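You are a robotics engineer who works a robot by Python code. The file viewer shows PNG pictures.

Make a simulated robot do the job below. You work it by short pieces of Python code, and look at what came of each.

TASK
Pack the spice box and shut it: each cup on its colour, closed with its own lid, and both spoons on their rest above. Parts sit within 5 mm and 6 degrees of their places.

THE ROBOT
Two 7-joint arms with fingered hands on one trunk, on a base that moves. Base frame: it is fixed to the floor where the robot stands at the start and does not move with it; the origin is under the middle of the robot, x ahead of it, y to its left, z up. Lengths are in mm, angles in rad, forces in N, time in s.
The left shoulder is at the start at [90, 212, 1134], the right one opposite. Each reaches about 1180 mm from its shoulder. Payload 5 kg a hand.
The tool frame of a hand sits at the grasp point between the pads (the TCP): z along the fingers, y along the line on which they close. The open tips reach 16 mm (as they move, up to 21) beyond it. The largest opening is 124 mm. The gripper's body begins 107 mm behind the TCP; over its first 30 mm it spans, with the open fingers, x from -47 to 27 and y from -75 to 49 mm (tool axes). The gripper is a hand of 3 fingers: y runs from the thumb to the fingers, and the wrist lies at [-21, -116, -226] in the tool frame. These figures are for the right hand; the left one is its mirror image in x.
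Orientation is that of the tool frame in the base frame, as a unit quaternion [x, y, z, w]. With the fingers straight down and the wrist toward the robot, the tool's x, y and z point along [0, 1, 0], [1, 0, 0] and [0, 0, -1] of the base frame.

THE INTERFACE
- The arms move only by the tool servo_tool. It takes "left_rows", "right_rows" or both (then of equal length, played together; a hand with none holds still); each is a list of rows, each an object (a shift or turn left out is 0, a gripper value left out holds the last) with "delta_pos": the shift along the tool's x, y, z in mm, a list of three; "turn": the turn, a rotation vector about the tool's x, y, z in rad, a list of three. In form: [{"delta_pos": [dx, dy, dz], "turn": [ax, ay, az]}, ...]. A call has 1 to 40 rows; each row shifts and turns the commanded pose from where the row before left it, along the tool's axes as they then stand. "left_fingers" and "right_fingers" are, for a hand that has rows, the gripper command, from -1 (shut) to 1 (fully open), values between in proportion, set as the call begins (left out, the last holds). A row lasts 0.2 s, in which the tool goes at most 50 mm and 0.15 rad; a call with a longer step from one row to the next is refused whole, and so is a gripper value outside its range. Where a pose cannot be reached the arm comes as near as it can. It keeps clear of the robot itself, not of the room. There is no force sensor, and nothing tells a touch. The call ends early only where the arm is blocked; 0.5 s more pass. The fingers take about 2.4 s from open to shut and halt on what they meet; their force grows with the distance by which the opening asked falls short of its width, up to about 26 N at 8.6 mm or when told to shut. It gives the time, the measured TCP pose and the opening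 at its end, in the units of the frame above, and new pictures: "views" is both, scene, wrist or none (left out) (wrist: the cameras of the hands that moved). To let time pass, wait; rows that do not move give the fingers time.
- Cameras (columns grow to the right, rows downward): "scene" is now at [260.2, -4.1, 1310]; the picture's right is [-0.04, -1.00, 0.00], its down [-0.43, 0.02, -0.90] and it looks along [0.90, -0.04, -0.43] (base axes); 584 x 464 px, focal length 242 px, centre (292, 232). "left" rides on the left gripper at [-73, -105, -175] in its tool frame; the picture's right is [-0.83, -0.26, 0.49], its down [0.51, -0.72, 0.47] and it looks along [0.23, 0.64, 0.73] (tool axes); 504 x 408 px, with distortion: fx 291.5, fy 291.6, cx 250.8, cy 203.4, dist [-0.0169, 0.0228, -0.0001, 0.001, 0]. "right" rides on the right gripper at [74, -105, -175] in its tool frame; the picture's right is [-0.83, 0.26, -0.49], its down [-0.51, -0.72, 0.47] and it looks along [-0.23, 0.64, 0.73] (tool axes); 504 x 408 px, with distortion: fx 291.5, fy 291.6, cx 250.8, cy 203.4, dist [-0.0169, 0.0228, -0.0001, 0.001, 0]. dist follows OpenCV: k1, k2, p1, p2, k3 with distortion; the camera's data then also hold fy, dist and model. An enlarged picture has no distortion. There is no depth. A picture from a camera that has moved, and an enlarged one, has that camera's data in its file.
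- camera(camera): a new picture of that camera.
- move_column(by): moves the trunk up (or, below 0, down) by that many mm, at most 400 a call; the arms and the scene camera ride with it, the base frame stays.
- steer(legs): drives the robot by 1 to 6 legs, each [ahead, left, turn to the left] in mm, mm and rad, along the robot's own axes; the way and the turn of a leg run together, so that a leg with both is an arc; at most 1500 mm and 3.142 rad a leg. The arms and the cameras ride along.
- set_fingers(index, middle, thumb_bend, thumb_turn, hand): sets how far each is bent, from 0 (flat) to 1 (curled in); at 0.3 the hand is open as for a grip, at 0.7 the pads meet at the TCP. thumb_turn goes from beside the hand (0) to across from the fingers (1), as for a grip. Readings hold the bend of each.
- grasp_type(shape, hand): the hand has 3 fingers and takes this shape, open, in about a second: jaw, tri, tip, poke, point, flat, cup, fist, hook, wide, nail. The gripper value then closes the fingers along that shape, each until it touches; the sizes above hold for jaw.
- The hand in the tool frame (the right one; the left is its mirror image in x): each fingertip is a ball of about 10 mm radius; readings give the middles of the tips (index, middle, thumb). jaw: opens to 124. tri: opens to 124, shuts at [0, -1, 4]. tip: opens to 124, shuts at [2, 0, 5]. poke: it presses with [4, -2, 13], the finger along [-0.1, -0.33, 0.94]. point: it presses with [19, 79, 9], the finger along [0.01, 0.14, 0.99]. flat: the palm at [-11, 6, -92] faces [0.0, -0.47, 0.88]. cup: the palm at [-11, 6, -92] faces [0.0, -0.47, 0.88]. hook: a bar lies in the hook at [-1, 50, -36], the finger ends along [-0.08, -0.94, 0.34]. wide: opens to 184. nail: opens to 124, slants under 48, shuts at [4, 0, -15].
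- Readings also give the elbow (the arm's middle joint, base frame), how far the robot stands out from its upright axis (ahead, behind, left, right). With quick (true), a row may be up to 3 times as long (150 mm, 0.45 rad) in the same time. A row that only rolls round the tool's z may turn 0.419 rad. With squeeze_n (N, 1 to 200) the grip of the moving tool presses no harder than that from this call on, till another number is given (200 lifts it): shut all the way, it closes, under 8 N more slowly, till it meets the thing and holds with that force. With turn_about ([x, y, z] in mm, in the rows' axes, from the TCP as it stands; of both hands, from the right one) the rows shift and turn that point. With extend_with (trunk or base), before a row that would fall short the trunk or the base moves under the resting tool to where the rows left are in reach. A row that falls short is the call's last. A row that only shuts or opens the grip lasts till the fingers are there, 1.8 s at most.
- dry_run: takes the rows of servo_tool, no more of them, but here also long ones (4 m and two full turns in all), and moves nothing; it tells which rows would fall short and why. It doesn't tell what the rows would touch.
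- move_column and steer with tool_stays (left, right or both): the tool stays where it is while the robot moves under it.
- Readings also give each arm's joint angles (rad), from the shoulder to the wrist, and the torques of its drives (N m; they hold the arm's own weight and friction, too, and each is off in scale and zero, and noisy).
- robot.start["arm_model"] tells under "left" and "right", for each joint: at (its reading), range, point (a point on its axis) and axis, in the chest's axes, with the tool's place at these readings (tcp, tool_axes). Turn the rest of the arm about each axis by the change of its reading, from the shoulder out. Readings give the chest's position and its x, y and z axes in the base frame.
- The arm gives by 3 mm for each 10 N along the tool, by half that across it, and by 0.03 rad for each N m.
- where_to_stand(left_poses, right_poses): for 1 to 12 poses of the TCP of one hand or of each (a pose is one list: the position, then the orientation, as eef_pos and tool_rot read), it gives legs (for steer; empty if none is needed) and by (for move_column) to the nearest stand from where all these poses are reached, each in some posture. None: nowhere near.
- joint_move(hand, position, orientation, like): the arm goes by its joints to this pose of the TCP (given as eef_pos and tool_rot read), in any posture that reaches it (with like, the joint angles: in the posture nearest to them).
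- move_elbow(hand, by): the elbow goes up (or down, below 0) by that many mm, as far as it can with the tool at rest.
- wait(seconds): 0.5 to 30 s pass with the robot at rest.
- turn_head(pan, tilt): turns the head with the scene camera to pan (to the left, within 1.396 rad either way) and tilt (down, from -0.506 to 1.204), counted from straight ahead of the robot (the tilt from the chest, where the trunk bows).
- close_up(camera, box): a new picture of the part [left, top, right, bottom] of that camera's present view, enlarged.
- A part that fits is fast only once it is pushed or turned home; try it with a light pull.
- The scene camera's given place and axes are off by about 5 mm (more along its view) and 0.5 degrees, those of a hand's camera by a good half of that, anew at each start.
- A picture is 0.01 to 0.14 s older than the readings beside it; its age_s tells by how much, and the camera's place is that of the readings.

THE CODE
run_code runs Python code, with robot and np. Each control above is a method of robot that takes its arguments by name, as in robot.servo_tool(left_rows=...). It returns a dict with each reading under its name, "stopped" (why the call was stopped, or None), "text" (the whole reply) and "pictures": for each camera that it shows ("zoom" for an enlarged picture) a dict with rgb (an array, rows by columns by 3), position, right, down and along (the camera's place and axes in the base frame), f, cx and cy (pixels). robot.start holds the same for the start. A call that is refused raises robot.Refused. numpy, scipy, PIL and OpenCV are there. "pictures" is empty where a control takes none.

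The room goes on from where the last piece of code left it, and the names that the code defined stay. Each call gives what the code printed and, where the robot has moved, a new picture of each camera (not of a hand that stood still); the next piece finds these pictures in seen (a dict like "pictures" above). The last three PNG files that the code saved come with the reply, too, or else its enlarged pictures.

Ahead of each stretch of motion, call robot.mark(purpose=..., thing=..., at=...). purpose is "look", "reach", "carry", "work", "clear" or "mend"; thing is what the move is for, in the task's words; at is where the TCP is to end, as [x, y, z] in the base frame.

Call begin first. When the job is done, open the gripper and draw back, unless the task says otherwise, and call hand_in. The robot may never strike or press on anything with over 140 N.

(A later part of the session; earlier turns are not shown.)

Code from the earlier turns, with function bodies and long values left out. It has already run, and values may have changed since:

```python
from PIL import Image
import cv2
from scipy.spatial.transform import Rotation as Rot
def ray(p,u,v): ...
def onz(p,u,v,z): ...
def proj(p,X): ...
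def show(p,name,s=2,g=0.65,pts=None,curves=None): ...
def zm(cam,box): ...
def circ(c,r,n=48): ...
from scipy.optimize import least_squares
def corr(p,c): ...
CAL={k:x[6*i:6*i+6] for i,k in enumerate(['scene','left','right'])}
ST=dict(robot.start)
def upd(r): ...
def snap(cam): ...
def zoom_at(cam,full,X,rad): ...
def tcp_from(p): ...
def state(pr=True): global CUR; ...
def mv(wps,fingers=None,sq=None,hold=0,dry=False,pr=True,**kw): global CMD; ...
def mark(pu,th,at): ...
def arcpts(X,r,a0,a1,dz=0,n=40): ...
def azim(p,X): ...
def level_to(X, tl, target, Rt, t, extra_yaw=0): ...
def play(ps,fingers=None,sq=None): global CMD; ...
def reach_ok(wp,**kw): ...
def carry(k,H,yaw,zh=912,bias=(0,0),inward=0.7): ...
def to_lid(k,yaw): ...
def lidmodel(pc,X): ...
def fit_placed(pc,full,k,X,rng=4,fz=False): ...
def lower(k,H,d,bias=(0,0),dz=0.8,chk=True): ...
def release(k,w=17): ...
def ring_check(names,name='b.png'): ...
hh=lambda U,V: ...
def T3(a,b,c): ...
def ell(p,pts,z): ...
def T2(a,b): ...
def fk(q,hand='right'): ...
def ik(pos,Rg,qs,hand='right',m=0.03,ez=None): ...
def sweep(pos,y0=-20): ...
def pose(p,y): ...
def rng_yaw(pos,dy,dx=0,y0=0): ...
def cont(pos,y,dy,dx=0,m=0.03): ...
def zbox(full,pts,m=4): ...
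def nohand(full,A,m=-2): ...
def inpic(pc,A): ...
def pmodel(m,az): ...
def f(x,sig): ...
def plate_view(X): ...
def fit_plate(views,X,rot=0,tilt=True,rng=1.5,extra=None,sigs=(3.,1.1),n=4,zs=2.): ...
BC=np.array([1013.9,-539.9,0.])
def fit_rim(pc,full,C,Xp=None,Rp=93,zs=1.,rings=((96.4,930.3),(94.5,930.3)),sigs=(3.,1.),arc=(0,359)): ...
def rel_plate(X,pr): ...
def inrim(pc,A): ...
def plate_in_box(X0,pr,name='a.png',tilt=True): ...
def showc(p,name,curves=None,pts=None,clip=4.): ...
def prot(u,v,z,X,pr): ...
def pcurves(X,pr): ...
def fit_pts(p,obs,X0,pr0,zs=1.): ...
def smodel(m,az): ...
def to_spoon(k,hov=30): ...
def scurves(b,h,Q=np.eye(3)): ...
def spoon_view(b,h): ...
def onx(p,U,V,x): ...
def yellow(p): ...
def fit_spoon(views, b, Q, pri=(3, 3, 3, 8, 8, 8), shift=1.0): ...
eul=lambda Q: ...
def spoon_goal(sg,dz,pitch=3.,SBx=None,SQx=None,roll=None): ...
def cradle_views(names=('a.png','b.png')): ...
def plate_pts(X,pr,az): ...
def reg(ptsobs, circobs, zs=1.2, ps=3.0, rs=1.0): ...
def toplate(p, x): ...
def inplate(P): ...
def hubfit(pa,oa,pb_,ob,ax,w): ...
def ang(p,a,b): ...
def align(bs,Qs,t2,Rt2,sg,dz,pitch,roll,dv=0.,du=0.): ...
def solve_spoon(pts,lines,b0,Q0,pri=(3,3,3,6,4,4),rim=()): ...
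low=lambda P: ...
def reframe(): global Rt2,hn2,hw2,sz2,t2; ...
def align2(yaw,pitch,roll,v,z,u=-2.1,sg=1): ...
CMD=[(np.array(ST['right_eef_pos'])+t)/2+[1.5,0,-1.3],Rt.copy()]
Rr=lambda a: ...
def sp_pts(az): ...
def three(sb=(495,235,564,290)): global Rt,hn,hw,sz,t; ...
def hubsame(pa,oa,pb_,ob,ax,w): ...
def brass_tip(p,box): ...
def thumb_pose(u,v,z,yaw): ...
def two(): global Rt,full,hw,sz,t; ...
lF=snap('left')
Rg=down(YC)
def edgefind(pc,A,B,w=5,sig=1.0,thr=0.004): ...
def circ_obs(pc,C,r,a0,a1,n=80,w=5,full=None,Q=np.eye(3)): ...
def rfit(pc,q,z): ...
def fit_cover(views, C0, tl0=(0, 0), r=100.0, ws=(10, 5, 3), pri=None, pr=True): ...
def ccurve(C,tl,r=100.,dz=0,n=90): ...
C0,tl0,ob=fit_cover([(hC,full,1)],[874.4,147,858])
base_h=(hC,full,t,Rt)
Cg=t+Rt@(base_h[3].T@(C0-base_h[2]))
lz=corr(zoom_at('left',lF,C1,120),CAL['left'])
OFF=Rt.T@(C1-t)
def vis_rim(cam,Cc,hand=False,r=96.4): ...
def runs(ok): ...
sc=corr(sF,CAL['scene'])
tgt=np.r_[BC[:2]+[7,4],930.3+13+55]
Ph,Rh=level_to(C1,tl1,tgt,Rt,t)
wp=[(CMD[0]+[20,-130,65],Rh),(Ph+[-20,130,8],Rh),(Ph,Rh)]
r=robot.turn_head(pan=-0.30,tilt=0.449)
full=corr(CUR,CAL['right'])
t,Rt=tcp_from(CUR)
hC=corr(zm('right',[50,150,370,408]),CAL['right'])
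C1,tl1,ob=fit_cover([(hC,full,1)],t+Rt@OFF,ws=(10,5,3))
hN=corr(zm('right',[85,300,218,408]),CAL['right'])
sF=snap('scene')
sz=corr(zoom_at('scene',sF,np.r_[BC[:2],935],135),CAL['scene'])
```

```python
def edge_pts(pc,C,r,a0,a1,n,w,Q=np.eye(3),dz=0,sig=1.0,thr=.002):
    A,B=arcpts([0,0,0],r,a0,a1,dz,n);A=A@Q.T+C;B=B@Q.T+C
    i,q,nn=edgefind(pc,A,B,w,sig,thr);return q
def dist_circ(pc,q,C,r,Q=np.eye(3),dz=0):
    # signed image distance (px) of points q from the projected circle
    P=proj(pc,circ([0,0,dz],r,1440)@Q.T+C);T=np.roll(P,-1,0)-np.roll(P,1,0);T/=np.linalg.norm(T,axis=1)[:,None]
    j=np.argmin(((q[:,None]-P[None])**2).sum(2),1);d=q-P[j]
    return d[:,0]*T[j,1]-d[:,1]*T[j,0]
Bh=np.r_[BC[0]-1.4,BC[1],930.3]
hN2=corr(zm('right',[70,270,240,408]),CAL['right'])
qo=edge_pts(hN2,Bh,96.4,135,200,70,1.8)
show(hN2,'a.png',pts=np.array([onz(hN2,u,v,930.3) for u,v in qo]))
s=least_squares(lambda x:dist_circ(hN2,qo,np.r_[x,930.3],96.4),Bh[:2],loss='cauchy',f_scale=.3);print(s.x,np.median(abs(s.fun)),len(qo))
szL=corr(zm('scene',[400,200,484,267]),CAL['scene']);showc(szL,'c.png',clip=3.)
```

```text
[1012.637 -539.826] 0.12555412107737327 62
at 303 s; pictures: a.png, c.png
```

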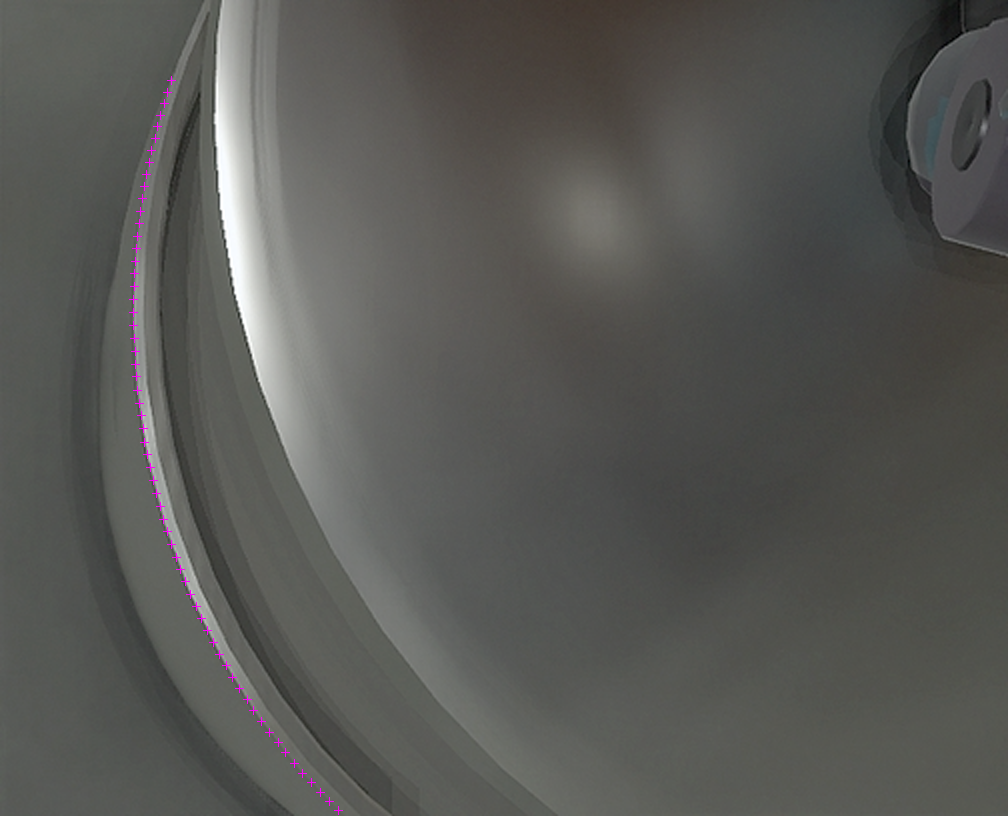

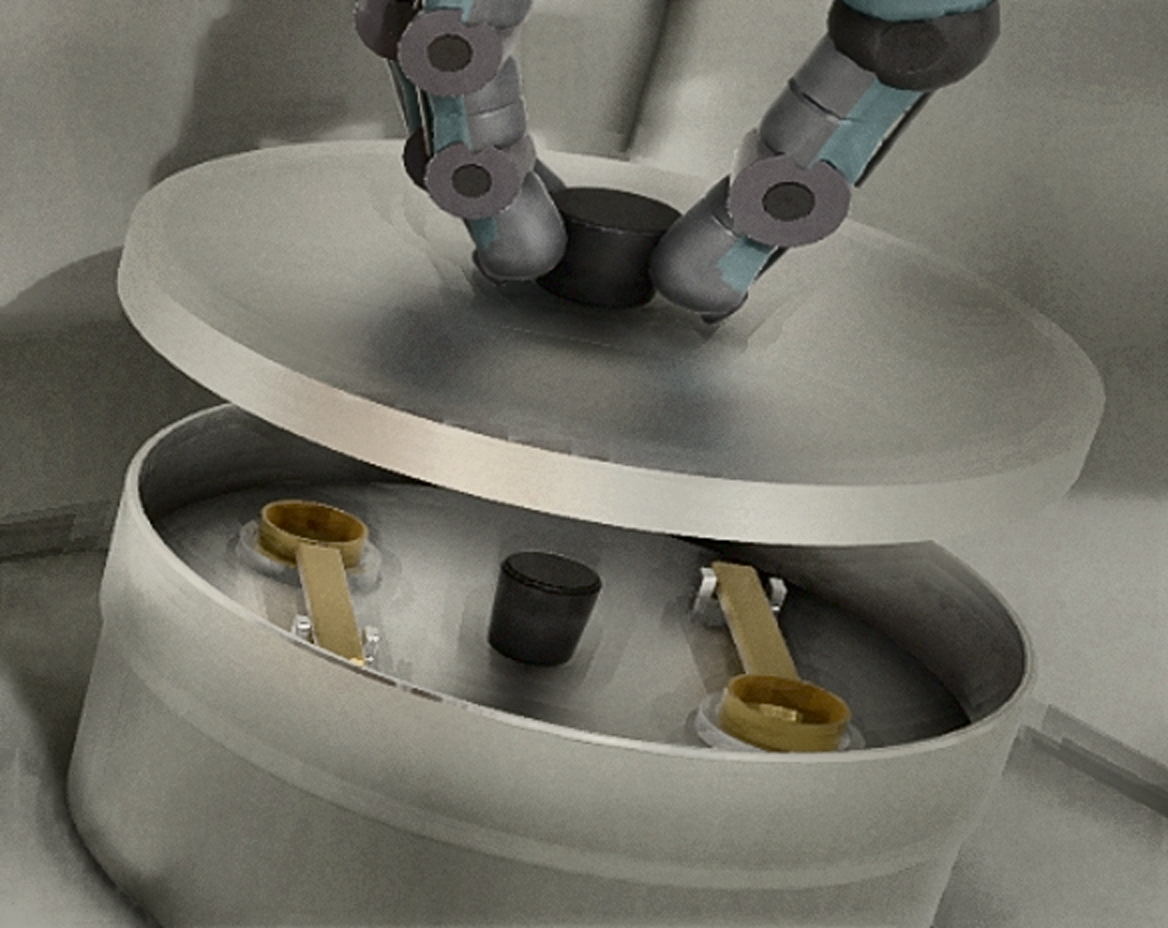

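```python
def avg_zoom(cam,box,n=5):
    ps=[zm(cam,box) for i in range(n)];p=dict(ps[0]);p['rgb']=np.mean([q['rgb'].astype(float) for q in ps],0).round().astype(np.uint8)
    for k in ('position',): p[k]=np.mean([q[k] for q in ps],0)
    return corr(p,CAL[cam])
szL=avg_zoom('scene',[400,200,484,267],4)
Qc=Rot.from_rotvec([tl1[0],tl1[1],0]).as_matrix()
az=azim(szL,np.r_[BC[:2],930]);print(az)
def scene_fit(pc,Cc,Qc,Bc,ws=(7,3,2),rim_arc=(-110,110),free_r=True,sk=13.3):
    # returns shifts (right,down in mm) and radii for cover and box as the head camera sees them
    E=np.stack([pc['right'],pc['down']],1);o=pc['position'];v=(Bc-o)/np.linalg.norm(Bc-o)
    e1=np.cross(v,[0,0,1.]);e1/=np.linalg.norm(e1);e2=np.cross(e1,v)
    xc=np.array([0,0,100.,sk]);xb=np.array([0,0,96.4])
    for w in ws:
        C=Cc+xc[0]*e1+xc[1]*e2;B=Bc+xb[0]*e1+xb[1]*e2
        q1=np.vstack([edge_pts(pc,C,xc[2],az-135,az-85,40,w,Qc),edge_pts(pc,C,xc[2],az+80,az+150,50,w,Qc),edge_pts(pc,C,xc[2],az-15,az+60,50,w,Qc)])
        q2=edge_pts(pc,C,xc[2],az-82,az+82,100,w,Qc,dz=-xc[3])
        s=least_squares(lambda x:np.r_[dist_circ(pc,q1,Cc+x[0]*e1+x[1]*e2,x[2],Qc),dist_circ(pc,q2,Cc+x[0]*e1+x[1]*e2,x[2],Qc,-x[3])],xc,loss='cauchy',f_scale=.4,diff_step=None);xc=s.x;rc=np.median(abs(s.fun))
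        q3=np.vstack([edge_pts(pc,B,xb[2],az+rim_arc[0]-15,az-80,40,w),edge_pts(pc,B,xb[2],az+85,az+rim_arc[1]+15,40,w)])
        q4=edge_pts(pc,B,94.3,az-75,az+75,80,w)
        s=least_squares(lambda x:np.r_[dist_circ(pc,q3,Bc+x[0]*e1+x[1]*e2,x[2]),dist_circ(pc,q4,Bc+x[0]*e1+x[1]*e2,x[2]-2.0)],xb,loss='cauchy',f_scale=.4);xb=s.x;rb=np.median(abs(s.fun))
    print('cover',xc,rc,'box',xb,rb,'e1',e1,'e2',e2)
    return xc,xb,e1,e2,np.vstack([q1,q2,q3,q4])
def showq(pc,q,name,clip=2.5):
    showc(pc,name,clip=clip);im=np.array(Image.open(name))
    for u,v in q: cv2.circle(im,(int(round(u*2+.5)),int(round(v*2+.5))),1,(255,0,255),-1)
    Image.fromarray(im).save(name)
Bh=np.array([1012.64,-539.83,930.3])
xc,xb,e1,e2,q=scene_fit(szL,C1-[1.5,1.0,0],Qc,Bh)
showq(szL,q,'c.png')
```

```text
127.46562655717358
cover [ -3.809  -0.702 100.303  14.009] 0.2569427272531631 box [-1.594  0.151 95.631] 0.28263999212951724 e1 [-0.794 -0.607  0.   ] e2 [ 0.24  -0.314  0.918]
at 303 s; pictures: c.png
```

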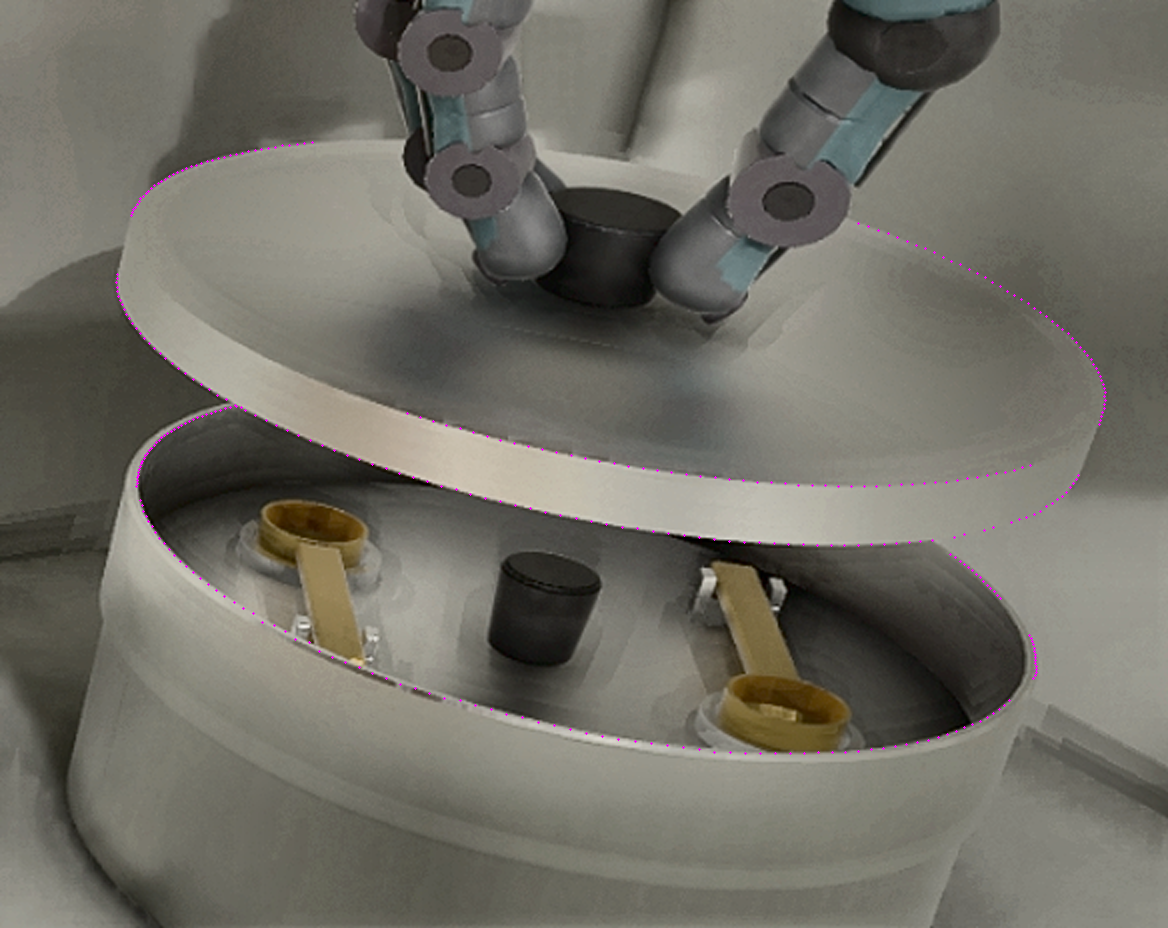

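```python
def box_inner(pc,Bc,x0,ws=(3,2,1.5)):
    xb=np.array(x0,float)
    for w in ws:
        B=Bc+xb[0]*e1+xb[1]*e2
        q=edge_pts(pc,B,xb[2],az-125,az+125,160,w)
        s=least_squares(lambda x:dist_circ(pc,q,Bc+x[0]*e1+x[1]*e2,x[2]),xb,loss='cauchy',f_scale=.4);xb=s.x
    print(xb,np.median(abs(s.fun)));return xb,q
xb,q=box_inner(szL,Bh,[-2.5,0.1,94.3])
showq(szL,q,'c.png')
# side silhouettes of the upper wall
def side(pc,Bc,r,zs,sgn,w=4):
    o=pc['position'];d=np.linalg.norm((o-Bc)[:2]);a=np.radians(azim(pc,Bc))+sgn*np.arccos(r/d)
    A=np.array([[Bc[0]+r*np.cos(a),Bc[1]+r*np.sin(a),z] for z in zs]);i,q,n=edgefind(pc,A,A+[0,0,.1],w,1.,.001)
    out=[]
    for u,v in q:
        o,dd=ray(pc,u,v);dd=dd[:2]/np.linalg.norm(dd[:2]);b=(Bc-o)[:2];out.append(-(dd[0]*b[1]-dd[1]*b[0]))
    return np.array(out)
Bs=Bh+xb[0]*e1+xb[1]*e2
for zs in (np.linspace(906,926,12),np.linspace(870,898,12)):
    r_=96.4 if zs[0]>900 else 95
    print(np.round(side(szL,Bs,r_,zs,-1),2),np.round(side(szL,Bs,r_,zs,1),2))
Cs=C1-[1.5,1.0,0]+xc[0]*e1+xc[1]*e2
print(np.round(side(szL,Cs,100.3,np.linspace(Cs[2]-12,Cs[2]-2,8),-1),2),np.round(side(szL,Cs,100.3,np.linspace(Cs[2]-12,Cs[2]-2,8),1),2))
print('scene: cover-box lateral',(Cs-Bs)@e1,'up',(Cs-Bs)@e2,' hand:',(C1-Bh)@e1,(C1-Bh)@e2)
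```

```text
[-2.187  0.534 94.271] 0.28728397372827186
[96.99 96.99 96.99 96.99 97.1  96.98 96.98 96.98 96.98 96.98 96.87 96.75] [-96.77 -96.68 -96.68 -96.68 -96.77 -96.68 -96.77 -96.86 -96.12 -96.31 -95.02 -95.48]
[94.76 94.76 94.76 94.76 94.76 94.76 94.76 94.76 95.59 96.18 96.77] [-94.05 -94.05 -94.15 -94.15 -94.05 -94.24 -94.15 -94.72 -95.38 -94.53 -94.53 -94.81]
[100.41 100.41 100.41 100.41 100.41 100.3  100.41 100.41] [-100.21 -100.21 -100.21 -100.3  -100.3  -100.3  -100.39 -100.3 ]
scene: cover-box lateral -8.742809097974552 up 61.439819834394974  hand: -8.919971868111576 62.72168861383529
at 303 s; pictures: c.png
```

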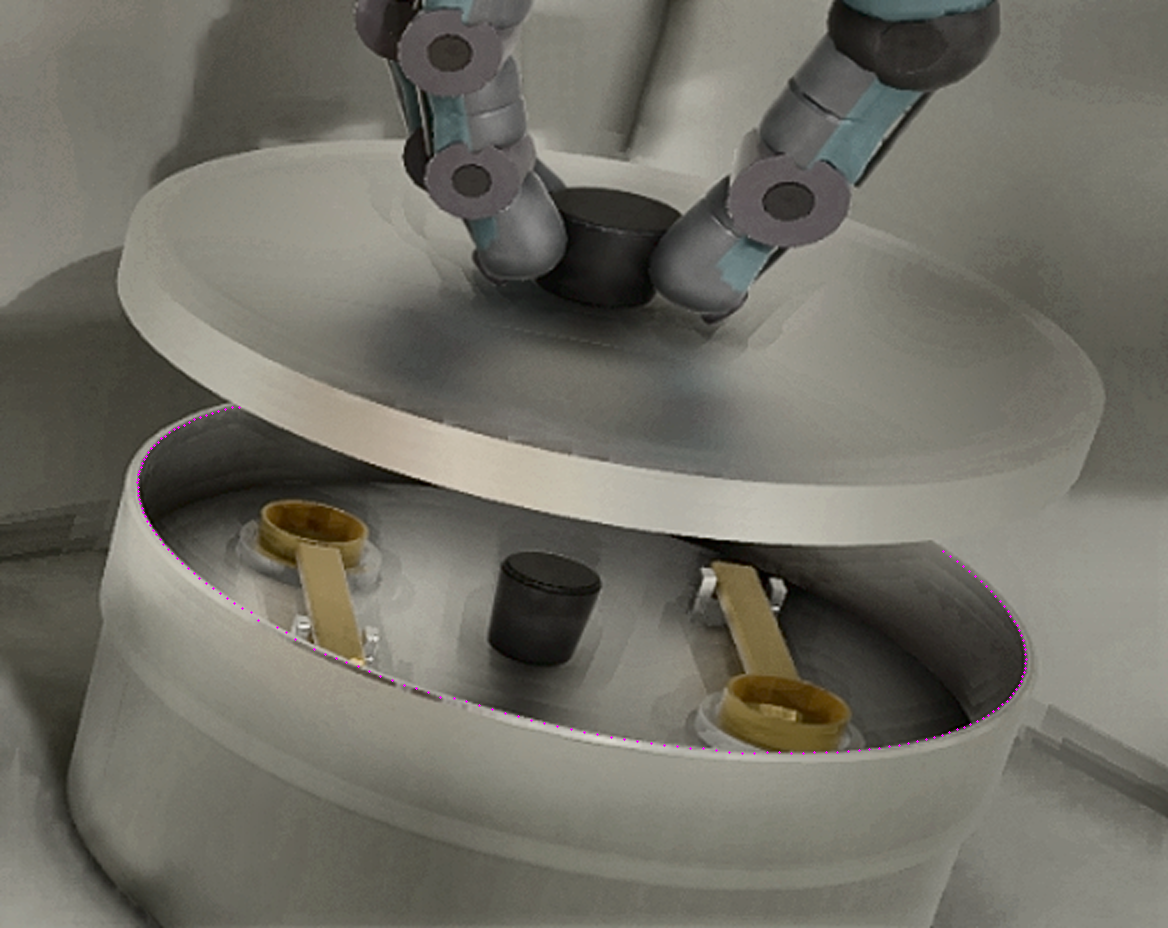

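```python
tgt=np.array([1012.65,-539.7,949.8])
P2,R2=level_to(C1,tl1,tgt,Rt,t)
print(P2)
mark('carry','box cover',P2-[0,0,15])
mv([(P2+[0,0,18],R2),(P2,R2)],step=16,blend=10)
print(ST['right_fingertips'],ST['right_bend'])
def meas_cover():
    global full,t,Rt,hC,C1,tl1,szL,Qc
    full=corr(CUR,CAL['right']);t,Rt=tcp_from(CUR)
    hC=corr(zm('right',[50,150,370,408]),CAL['right'])
    C1,tl1,ob=fit_cover([(hC,full,1)],t+Rt@OFF,ws=(14,8,4,3));print('in tool',Rt.T@(C1-t))
    Qc=Rot.from_rotvec([tl1[0],tl1[1],0]).as_matrix()
    szL=avg_zoom('scene',[398,212,482,279],3)
meas_cover()
showc(szL,'c.png',clip=3.)
hN3=corr(zm('right',[70,270,240,408]),CAL['right']);showc(hN3,'a.png',clip=3.)
```

```text
[1010.761 -536.952  968.293]
cmd [1010.761 -536.952  968.293] cam-cmd [-2.492  1.669 -0.323] read-cmd [-1.461  1.852 -0.193] rot err [0.033 0.189 0.118] w 22.1 elbow [503.3, -461.2, 1204.5] t 304.8
[[8.7, 15.7, 3.2], [-14.8, 20.1, 3.4], [0.5, -20.1, 2.9]] [0.68, 0.64, 0.63, 1.0]
C [1012.113 -539.94   950.093] tilt deg [ 1.096 -0.938] med res 0.01 n [104] sd [0.04  0.059 0.067] [0.058 0.073]
in tool [-6.005  1.038 17.859]
at 305 s; pictures: scene, right, c.png, a.png
```

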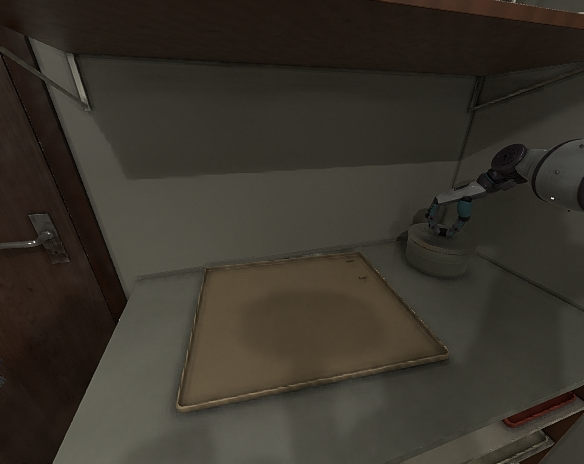

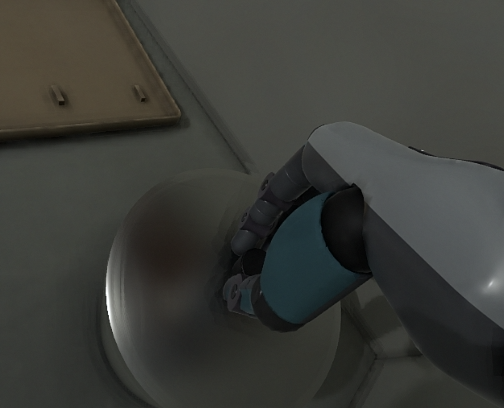

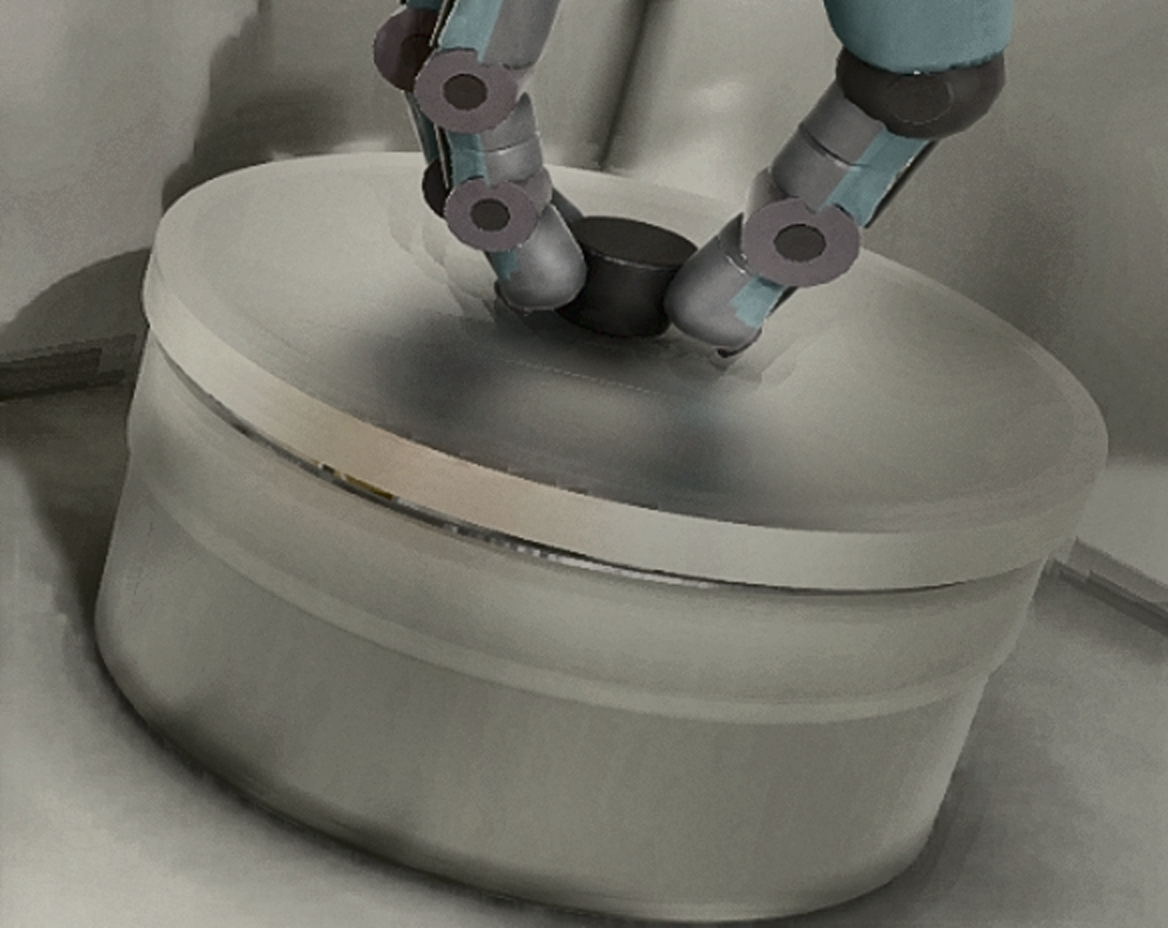

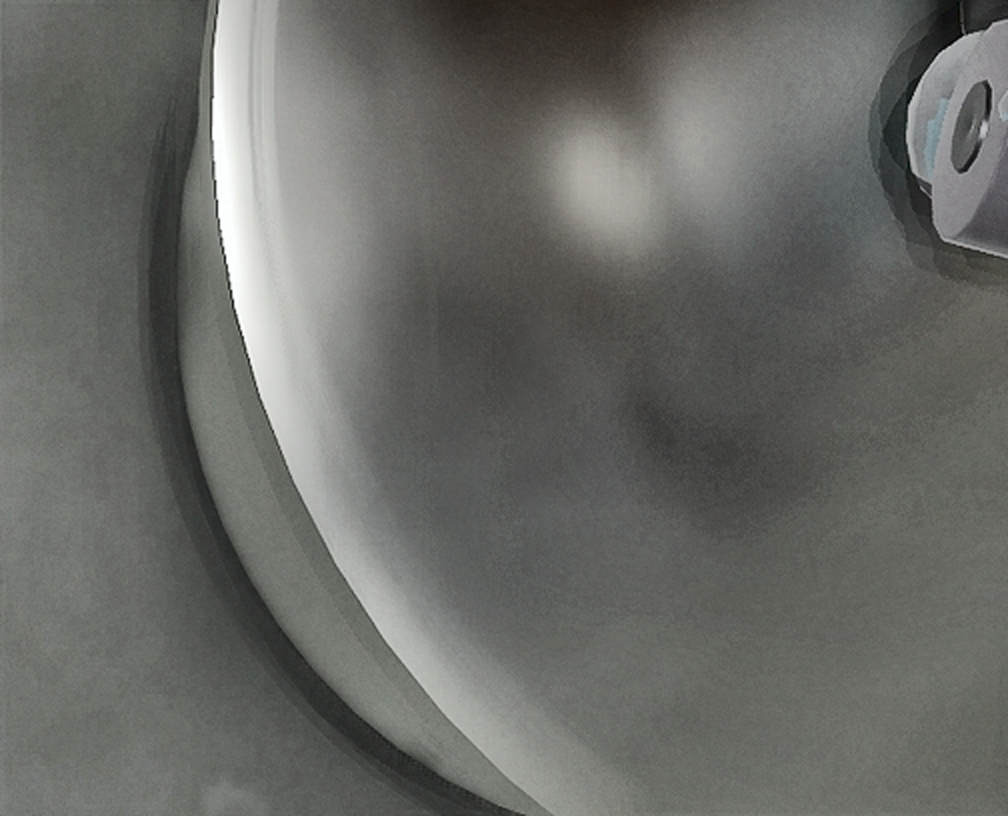

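```python
def lateral(pc,Cc,Qc):
    zs=np.linspace(906,917,8)
    bl,br=side(pc,Bs,96.8,zs,-1),side(pc,Bs,96.8,zs,1)
    bl2,br2=side(pc,Bs,94.4,np.linspace(870,890,8),-1),side(pc,Bs,94.4,np.linspace(870,890,8),1)
    print('box upper',np.median(bl),np.median(br),'lower',np.median(bl2),np.median(br2))
    xc=np.array([0,0,100.3,14.]);
    for w in (7,3,2):
        C=Cc+xc[0]*e1+xc[1]*e2
        q1=np.vstack([edge_pts(pc,C,xc[2],az-135,az-85,40,w,Qc),edge_pts(pc,C,xc[2],az+80,az+150,50,w,Qc),edge_pts(pc,C,xc[2],az-15,az+60,50,w,Qc)])
        q2=edge_pts(pc,C,xc[2],az-82,az+82,100,w,Qc,dz=-xc[3])
        s=least_squares(lambda x:np.r_[dist_circ(pc,q1,Cc+x[0]*e1+x[1]*e2,x[2],Qc),dist_circ(pc,q2,Cc+x[0]*e1+x[1]*e2,x[2],Qc,-x[3])],xc,loss='cauchy',f_scale=.4);xc=s.x
    C=Cc+xc[0]*e1+xc[1]*e2
    print('cover',xc,np.median(abs(s.fun)),'rel. to box (e1,e2): top',(C-Bs)@e1,(C-Bs)@e2,'skirt foot',(C+Qc@[0,0,-14]-Bs)@e1)
    return C,np.vstack([q1,q2])
Cs2,q=lateral(szL,C1+(Bs-Bh)-[0,0,1.3],Qc)
showq(szL,q,'c.png')
# the box's lower wall in the hand camera, now and at the hover before
def lowarc(pc,B0,r,z):
    q=edge_pts(pc,np.r_[B0[:2],z],r,150,195,50,4)
    d=np.array([np.linalg.norm(onz(pc,u,v,z)[:2]-B0[:2]) for u,v in q]);a=[np.degrees(np.arctan2(*(onz(pc,u,v,z)[:2]-B0[:2])[::-1]))%360 for u,v in q]
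    return np.polyfit(np.array(a)-172,d,1),np.std(d),q
for pc in (hN2,hN3):
    for r_,z in ((94.3,852),(96.6,903)):
        p_,sd,q=lowarc(pc,Bh,r_,z);print(r_,z,p_,sd,len(q))
```

```text
box upper 97.03415660635301 -96.70762561775999 lower 94.75550297249868 -94.11615014379348
cover [ -0.358  -0.361 100.361  14.062] 0.24009832071581672 rel. to box (e1,e2): top 0.12756630072303313 16.532057323230582 skirt foot -0.21711103906081552
94.3 852 [ 0.002 94.353] 0.14896239012830204 50
96.6 903 [-0.001 96.853] 0.38704867835111434 30
94.3 852 [ 0.015 94.734] 0.2667361721534301 50
96.6 903 [-0.008 96.43 ] 0.3874152072005466 25
at 305 s; pictures: c.png
```

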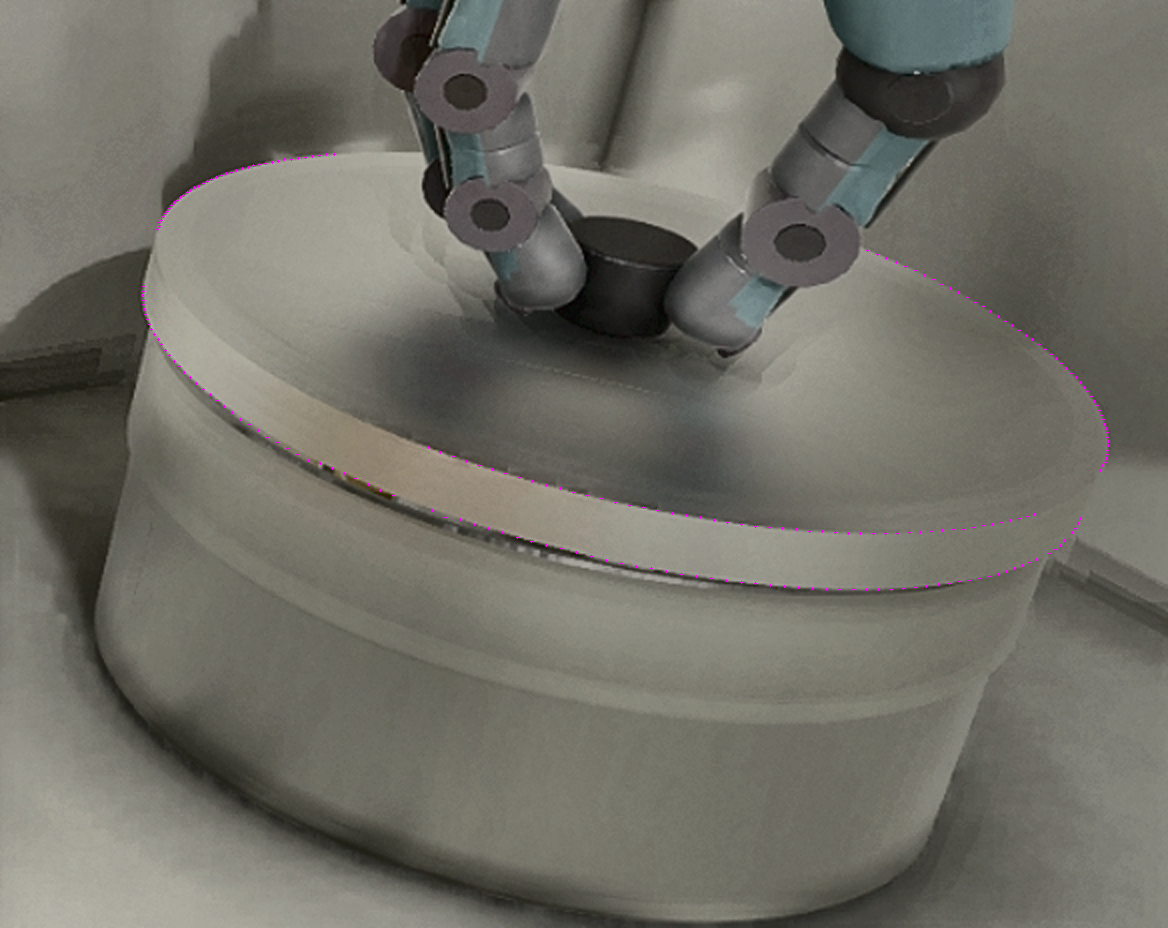

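```python
P3,R3=level_to(C1,tl1*1.1,np.array([1012.3,-539.8,948.3]),Rt,t)
mark('carry','box cover',P3-[0,0,13])
play([(P3,R3)]+[(P3-[0,0,d],R3) for d in (2,4,6.5,9,11,12.5)])
print(ST['right_fingertips'],ST['right_bend'])
meas_cover()
Cs2,q=lateral(szL,C1+(Bs-Bh)-[0,0,1.3],Qc)
showc(szL,'c.png',clip=3.)
```

```text
cmd [1011.269 -536.436  953.965] cam-cmd [-1.412  1.73   0.313] read-cmd [-1.469  1.136  0.235] rot err [-0.035  0.141  0.165] w 21.3 elbow [510.9, -459.6, 1200.9] t 306.7
[[8.7, 15.7, 4.3], [-16.1, 19.4, 4.0], [0.5, -20.1, 2.9]] [0.68, 0.64, 0.63, 1.0]
C [1013.353 -539.724  936.495] tilt deg [-0.223  0.466] med res 0.0 n [106] sd [0.038 0.056 0.066] [0.055 0.066]
in tool [-5.953  1.014 17.809]
box upper 97.15193444049646 -96.89275801823038 lower 94.63770867227024 -94.11605920904938
cover [  0.486  -0.649 100.399  13.901] 0.2583368228959324 rel. to box (e1,e2): top -0.14441407994297642 3.9852402174921546 skirt foot -0.020817708240850885
at 307 s; pictures: scene, right, c.png
```

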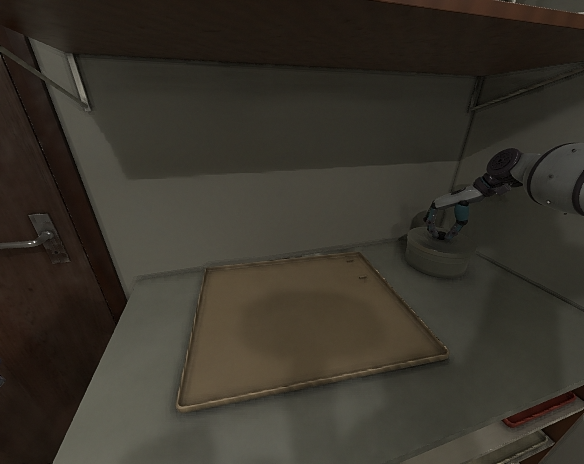

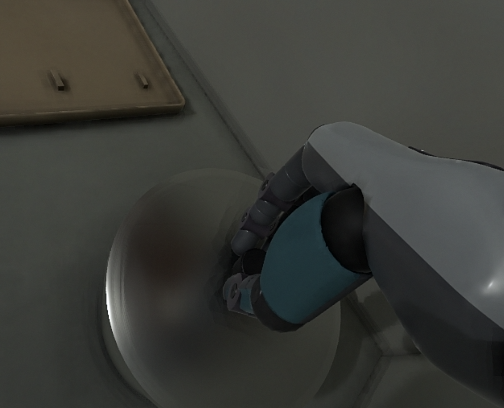

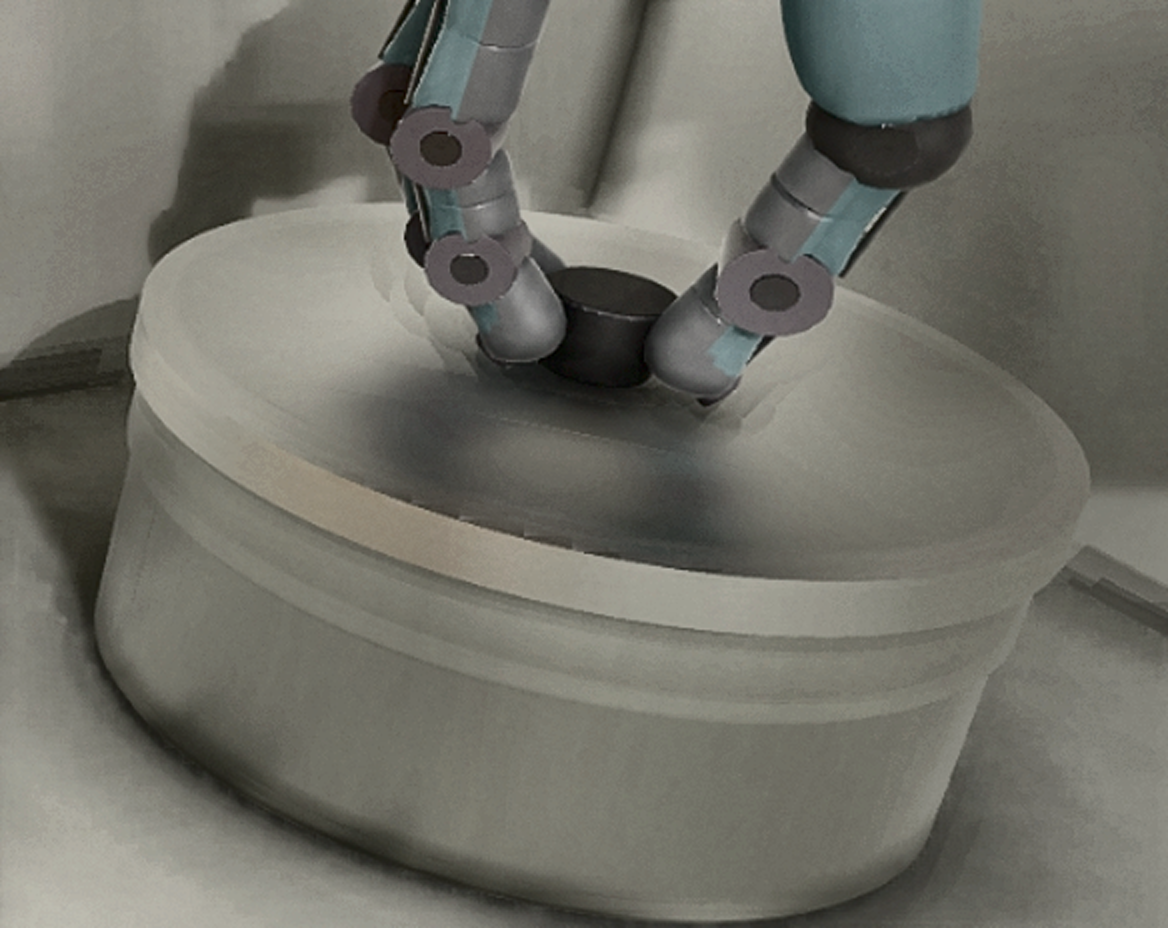

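```python
tq0=np.array(ST['right_joint torques']);P4=CMD[0].copy()
mark('work','box cover',P4-[0,0,3])
play([(P4-[0,0,d],R3) for d in (1.5,3.5,6,8.5,11,12,12)])
print(ST['right_fingertips'],ST['right_bend'],np.array(ST['right_joint torques'])-tq0)
meas_cover()
Cs3,q=lateral(szL,C1+(Bs-Bh)-[0,0,1.3],Qc)
showc(szL,'c.png',clip=3.)
```

```text
cmd [1011.269 -536.436  941.965] cam-cmd [-1.403  1.648 10.257] read-cmd [-1.169  2.236 10.235] rot err [-0.257 -0.264 -0.018] w 22.6 elbow [508.6, -458.5, 1199.3] t 308.2
[[9.1, 14.9, 3.3], [-15.2, 20.8, 4.0], [0.5, -20.1, 2.9]] [0.69, 0.64, 0.63, 1.0] [-11.51  -1.4   -8.34   4.34  -0.77  -1.31   0.01]
C [1013.137 -540.181  935.65 ] tilt deg [ 0.036 -0.169] med res 0.02 n [106] sd [0.041 0.058 0.069] [0.056 0.07 ]
in tool [-6.059  0.548 16.656]
box upper 97.26932422084835 -97.44892603162435 lower 94.75743685254648 -94.11498833734112
cover [ -0.298  -0.736 100.386  13.873] 0.2492123883453055 rel. to box (e1,e2): top -0.47995759611723515 3.2130854362497465 skirt foot -0.518089303698694
at 308 s; pictures: scene, c.png
```

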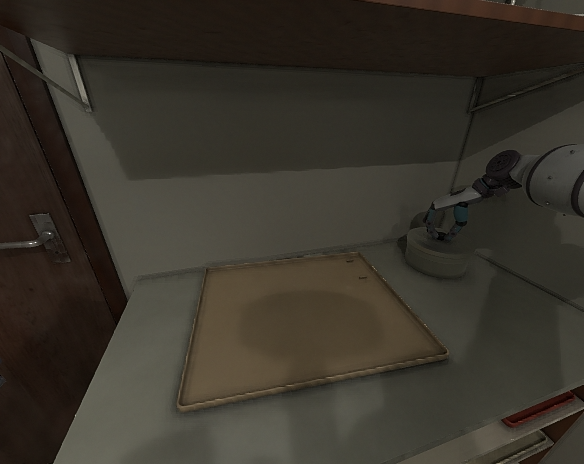

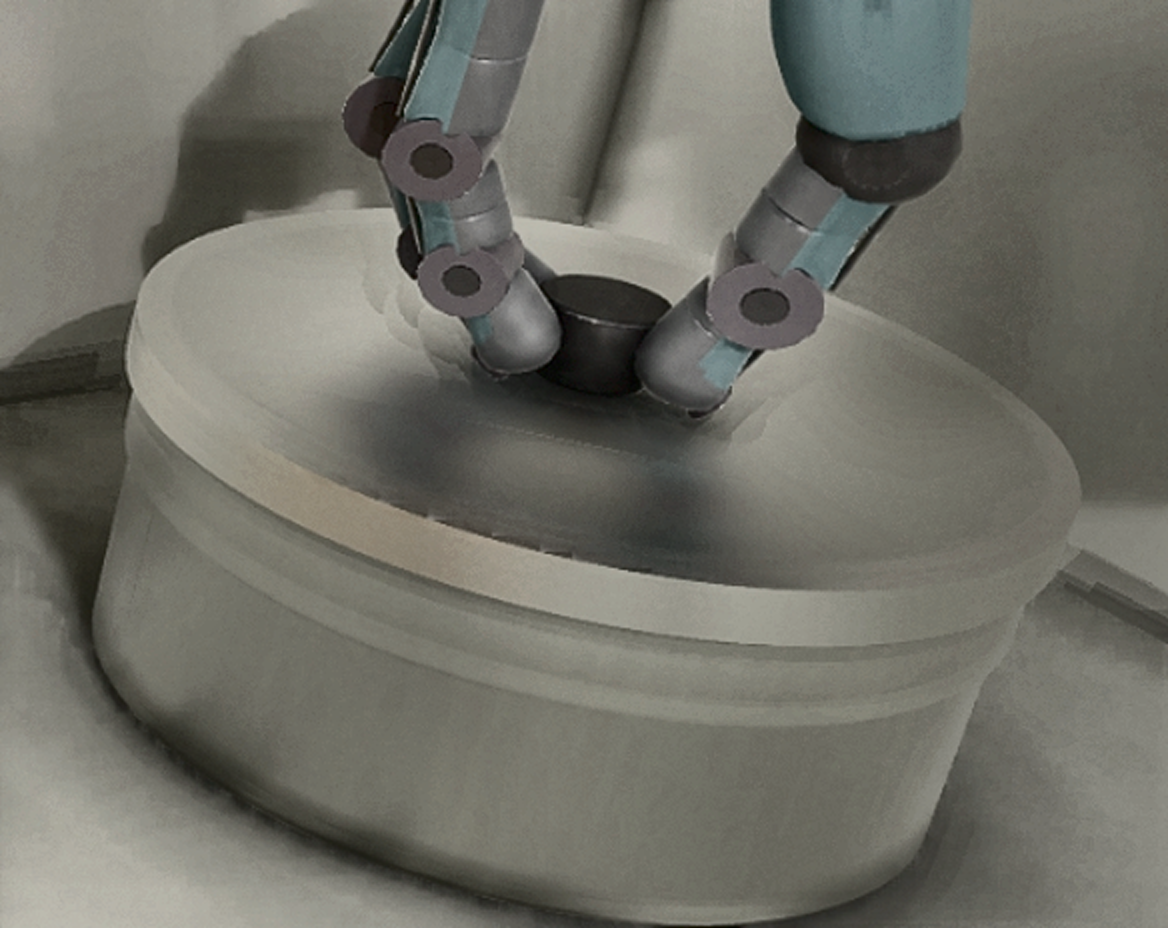

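```python
szP=szL
mark('work','box cover',P4+[0,0,1])
play([(P4-[0,0,d],R3) for d in (9,5.5,2.5,0.5,-1.0,-1.5)])
print(ST['right_fingertips'],ST['right_bend'],np.array(ST['right_joint torques'])-tq0)
meas_cover()
Cs4,q=lateral(szL,C1+(Bs-Bh)-[0,0,1.3],Qc)
showc(szL,'c.png',clip=3.)
def stepfit(pc):
    # the step in the box's wall, as a height mark on the box itself
    x=np.array([0,0.]);B0=np.r_[Bs[:2],902.5]
    for w in (4,2.5,2):
        q=edge_pts(pc,B0+x[0]*e1+x[1]*e2,96.8,az-60,az+70,80,w,thr=.001)
        s=least_squares(lambda y:np.r_[dist_circ(pc,q,B0+y[0]*e1+y[1]*e2,96.8),y[0]*3],x,loss='cauchy',f_scale=.4);x=s.x
    return x,np.median(abs(s.fun)),len(q)
print('pressed',stepfit(szP),(Cs3-Bs)@e2,'pulled',stepfit(szL),(Cs4-Bs)@e2)
```

```text
cmd [1011.269 -536.436  955.465] cam-cmd [-1.372  1.791 -0.605] read-cmd [-1.169  2.036  0.335] rot err [-0.066  0.156  0.098] w 22.1 elbow [509.6, -457.9, 1200.3] t 309.8
[[9.1, 14.9, 3.3], [-15.2, 20.8, 4.0], [0.5, -20.1, 2.9]] [0.68, 0.64, 0.63, 1.0] [-0.78  0.77  0.23  0.32  0.04 -0.32  0.07]
C [1012.989 -539.69   937.497] tilt deg [0.35 1.02] med res 0.01 n [106] sd [0.04  0.056 0.067] [0.054 0.063]
in tool [-5.77   0.655 17.401]
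box upper 97.0934018282982 -96.80000000000001 lower 94.75648617724835 -94.11616206629682
cover [  0.459   0.401 100.398  13.877] 0.26196171088036196 rel. to box (e1,e2): top 0.09629750081125325 5.856214090356037 skirt foot 0.24225551955526972
pressed (array([2.289, 0.462]), np.float64(0.21274785594868578), 80) 3.2130854362497465 pulled (array([-0.058,  0.796]), np.float64(0.46665525631697813), 78) 5.856214090356037
at 310 s; pictures: scene, right, c.png
```

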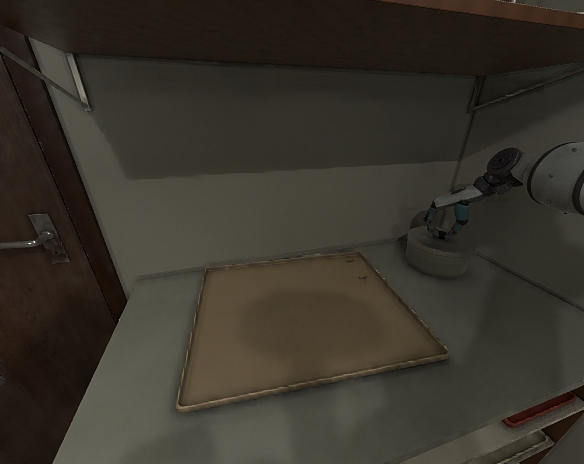

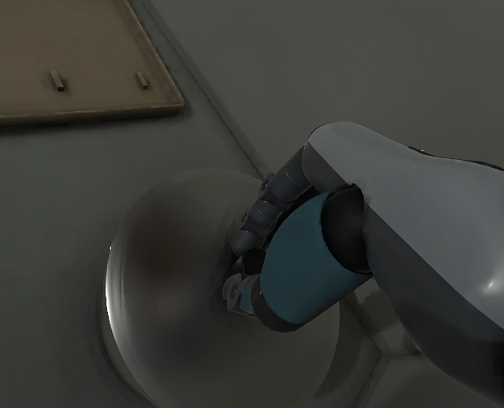

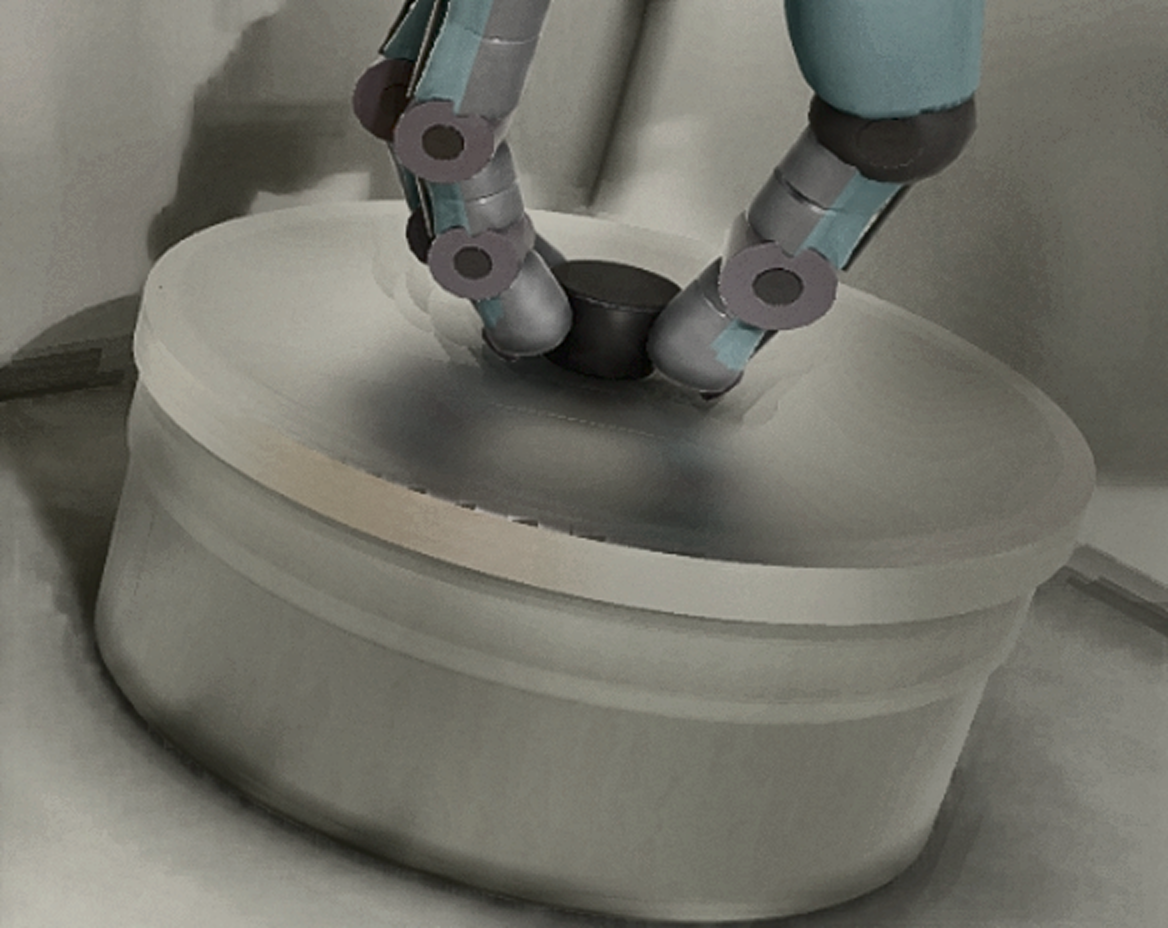

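```python
CHP=np.array(ST['chest position']);CHR=np.array(ST['chest axes']).T
p_,R_,pts_,axs_=fk(ST['right_joint angles']);print(p_,ST['right_eef_pos'])
J=np.array([np.cross(a,(p_-c)/1000) for a,c in zip(axs_,pts_)])
dt=np.array([-11.51,-1.4,-8.34,4.34,-0.77,-1.31,0.01])
print(J[:,2],np.linalg.lstsq(J,dt,rcond=None)[0],dt/J[:,2])
print([k for k in ST.keys()])
print(robot.start['text'][:3000])
```

```text
[1010.743 -534.628  955.804] [1010.1, -534.4, 955.8]
[ 0.697  0.207  0.475 -0.107  0.091  0.054  0.012] [ -0.934   4.404 -17.019] [-16.503  -6.779 -17.553 -40.384  -8.448 -24.217   0.836]
['stopped', 'text', 'time', 'left_eef_pos', 'left_tool_rot', 'left_width', 'left_shape', 'left_bend', 'left_fingertips', 'left_joint angles', 'left_joint torques', 'left_elbow', 'right_eef_pos', 'right_tool_rot', 'right_width', 'right_shape', 'right_bend', 'right_fingertips', 'right_joint angles', 'right_joint torques', 'right_elbow', 'trunk travel left (down, up)', 'robot x, y, heading', 'stands out', 'chest position', 'chest axes', 'head pan, tilt', 'pictures', 'arm_model', "left joints allow a turn about the tool's z of", "right joints allow a turn about the tool's z of", 'right hand out of reach, approached as far as the arm can']
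time: 0.0
left_eef_pos: [761.9, 52.8, 1167.1]
left_tool_rot: [0.707, 0.707, 0.0, 0.0]
left_width: 123.6
left_shape: jaw
left_bend: [0.3, 0.3, 0.3, 0.97]
left_fingertips: [[-8.8, 70.5, 4.3], [16.1, 71.3, 5.0], [-0.1, -72.4, 2.3]]
left_joint angles: [2.026, 0.428, -0.798, 1.799, 0.908, -2.011, 0.935]
left_joint torques: [55.76, -1.45, 14.44, -0.66, -0.75, 0.73, -0.17]
left_elbow: [534.5, 386.1, 1095.2]
right_eef_pos: [531.4, -446.4, 1182.4]
right_tool_rot: [0.707, 0.707, 0.001, 0.001]
right_width: 123.7
right_shape: jaw
right_bend: [0.3, 0.3, 0.3, 0.97]
right_fingertips: [[9.1, 71.3, 3.8], [-16.0, 71.9, 5.1], [0.4, -71.3, 2.3]]
right_joint angles: [1.084, 2.166, -0.169, 2.164, 1.934, -0.991, 0.478]
right_joint torques: [6.55, 25.07, 15.95, -8.66, -0.23, 1.0, 0.56]
right_elbow: [-5.1, -610.7, 1382.2]
trunk travel left (down, up): [-325.0, 238.0]
robot x, y, heading: [-2.2, 0.7, -0.004]
stands out: [858.0, 289.0, 478.0, 706.0]
chest position: [74.5, 0.9, 1145.8]
chest axes: [[0.8311, 0.0, -0.5561], [0.0, 1.0, 0.0], [0.5561, 0.0, 0.8311]]
head pan, tilt: [-0.044, 0.449]
at 310 s; pictures: none, as the robot has not moved
```

```python
mark('work','box cover',P4-[0,0,2])
r=play([(P4-[0,0,d],R3) for d in (0.5,2.5,5,8,11,14,17,19.5,21.5,22,22)])
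print(r['stopped'])
dt=np.array(ST['right_joint torques'])-tq0
print(ST['right_fingertips'],ST['right_bend'],dt,np.linalg.lstsq(J,dt,rcond=None)[0])
meas_cover()
Cs5,q=lateral(szL,C1+(Bs-Bh)-[0,0,1.3],Qc)
showc(szL,'c.png',clip=3.)
```

```text
cmd [1011.269 -536.436  931.965] cam-cmd [-1.771  3.199 19.112] read-cmd [-1.969  3.036 19.235] rot err [-0.23  -0.243 -0.033] w 22.4 elbow [512.1, -456.8, 1199.0] t 312.0
None
[[7.7, 13.7, 3.2], [-16.9, 19.3, 4.1], [0.3, -19.1, 2.8]] [0.69, 0.64, 0.62, 1.0] [-21.32  -1.82 -14.22   6.08  -1.71  -1.7   -0.11] [  3.215   5.213 -31.945]
C [1013.219 -539.334  934.831] tilt deg [ 0.08  -0.193] med res 0.01 n [104] sd [0.039 0.054 0.065] [0.053 0.064]
in tool [-6.908  0.582 16.337]
box upper 97.33103511641824 -97.77580903912954 lower 94.99739134570791 -93.971447289879
cover [  0.532  -0.678 100.291  13.911] 0.2425610314519008 rel. to box (e1,e2): top -0.22927617896423205 2.27239588595972 skirt foot -0.27873901627470293
at 312 s; pictures: scene, right, c.png
```

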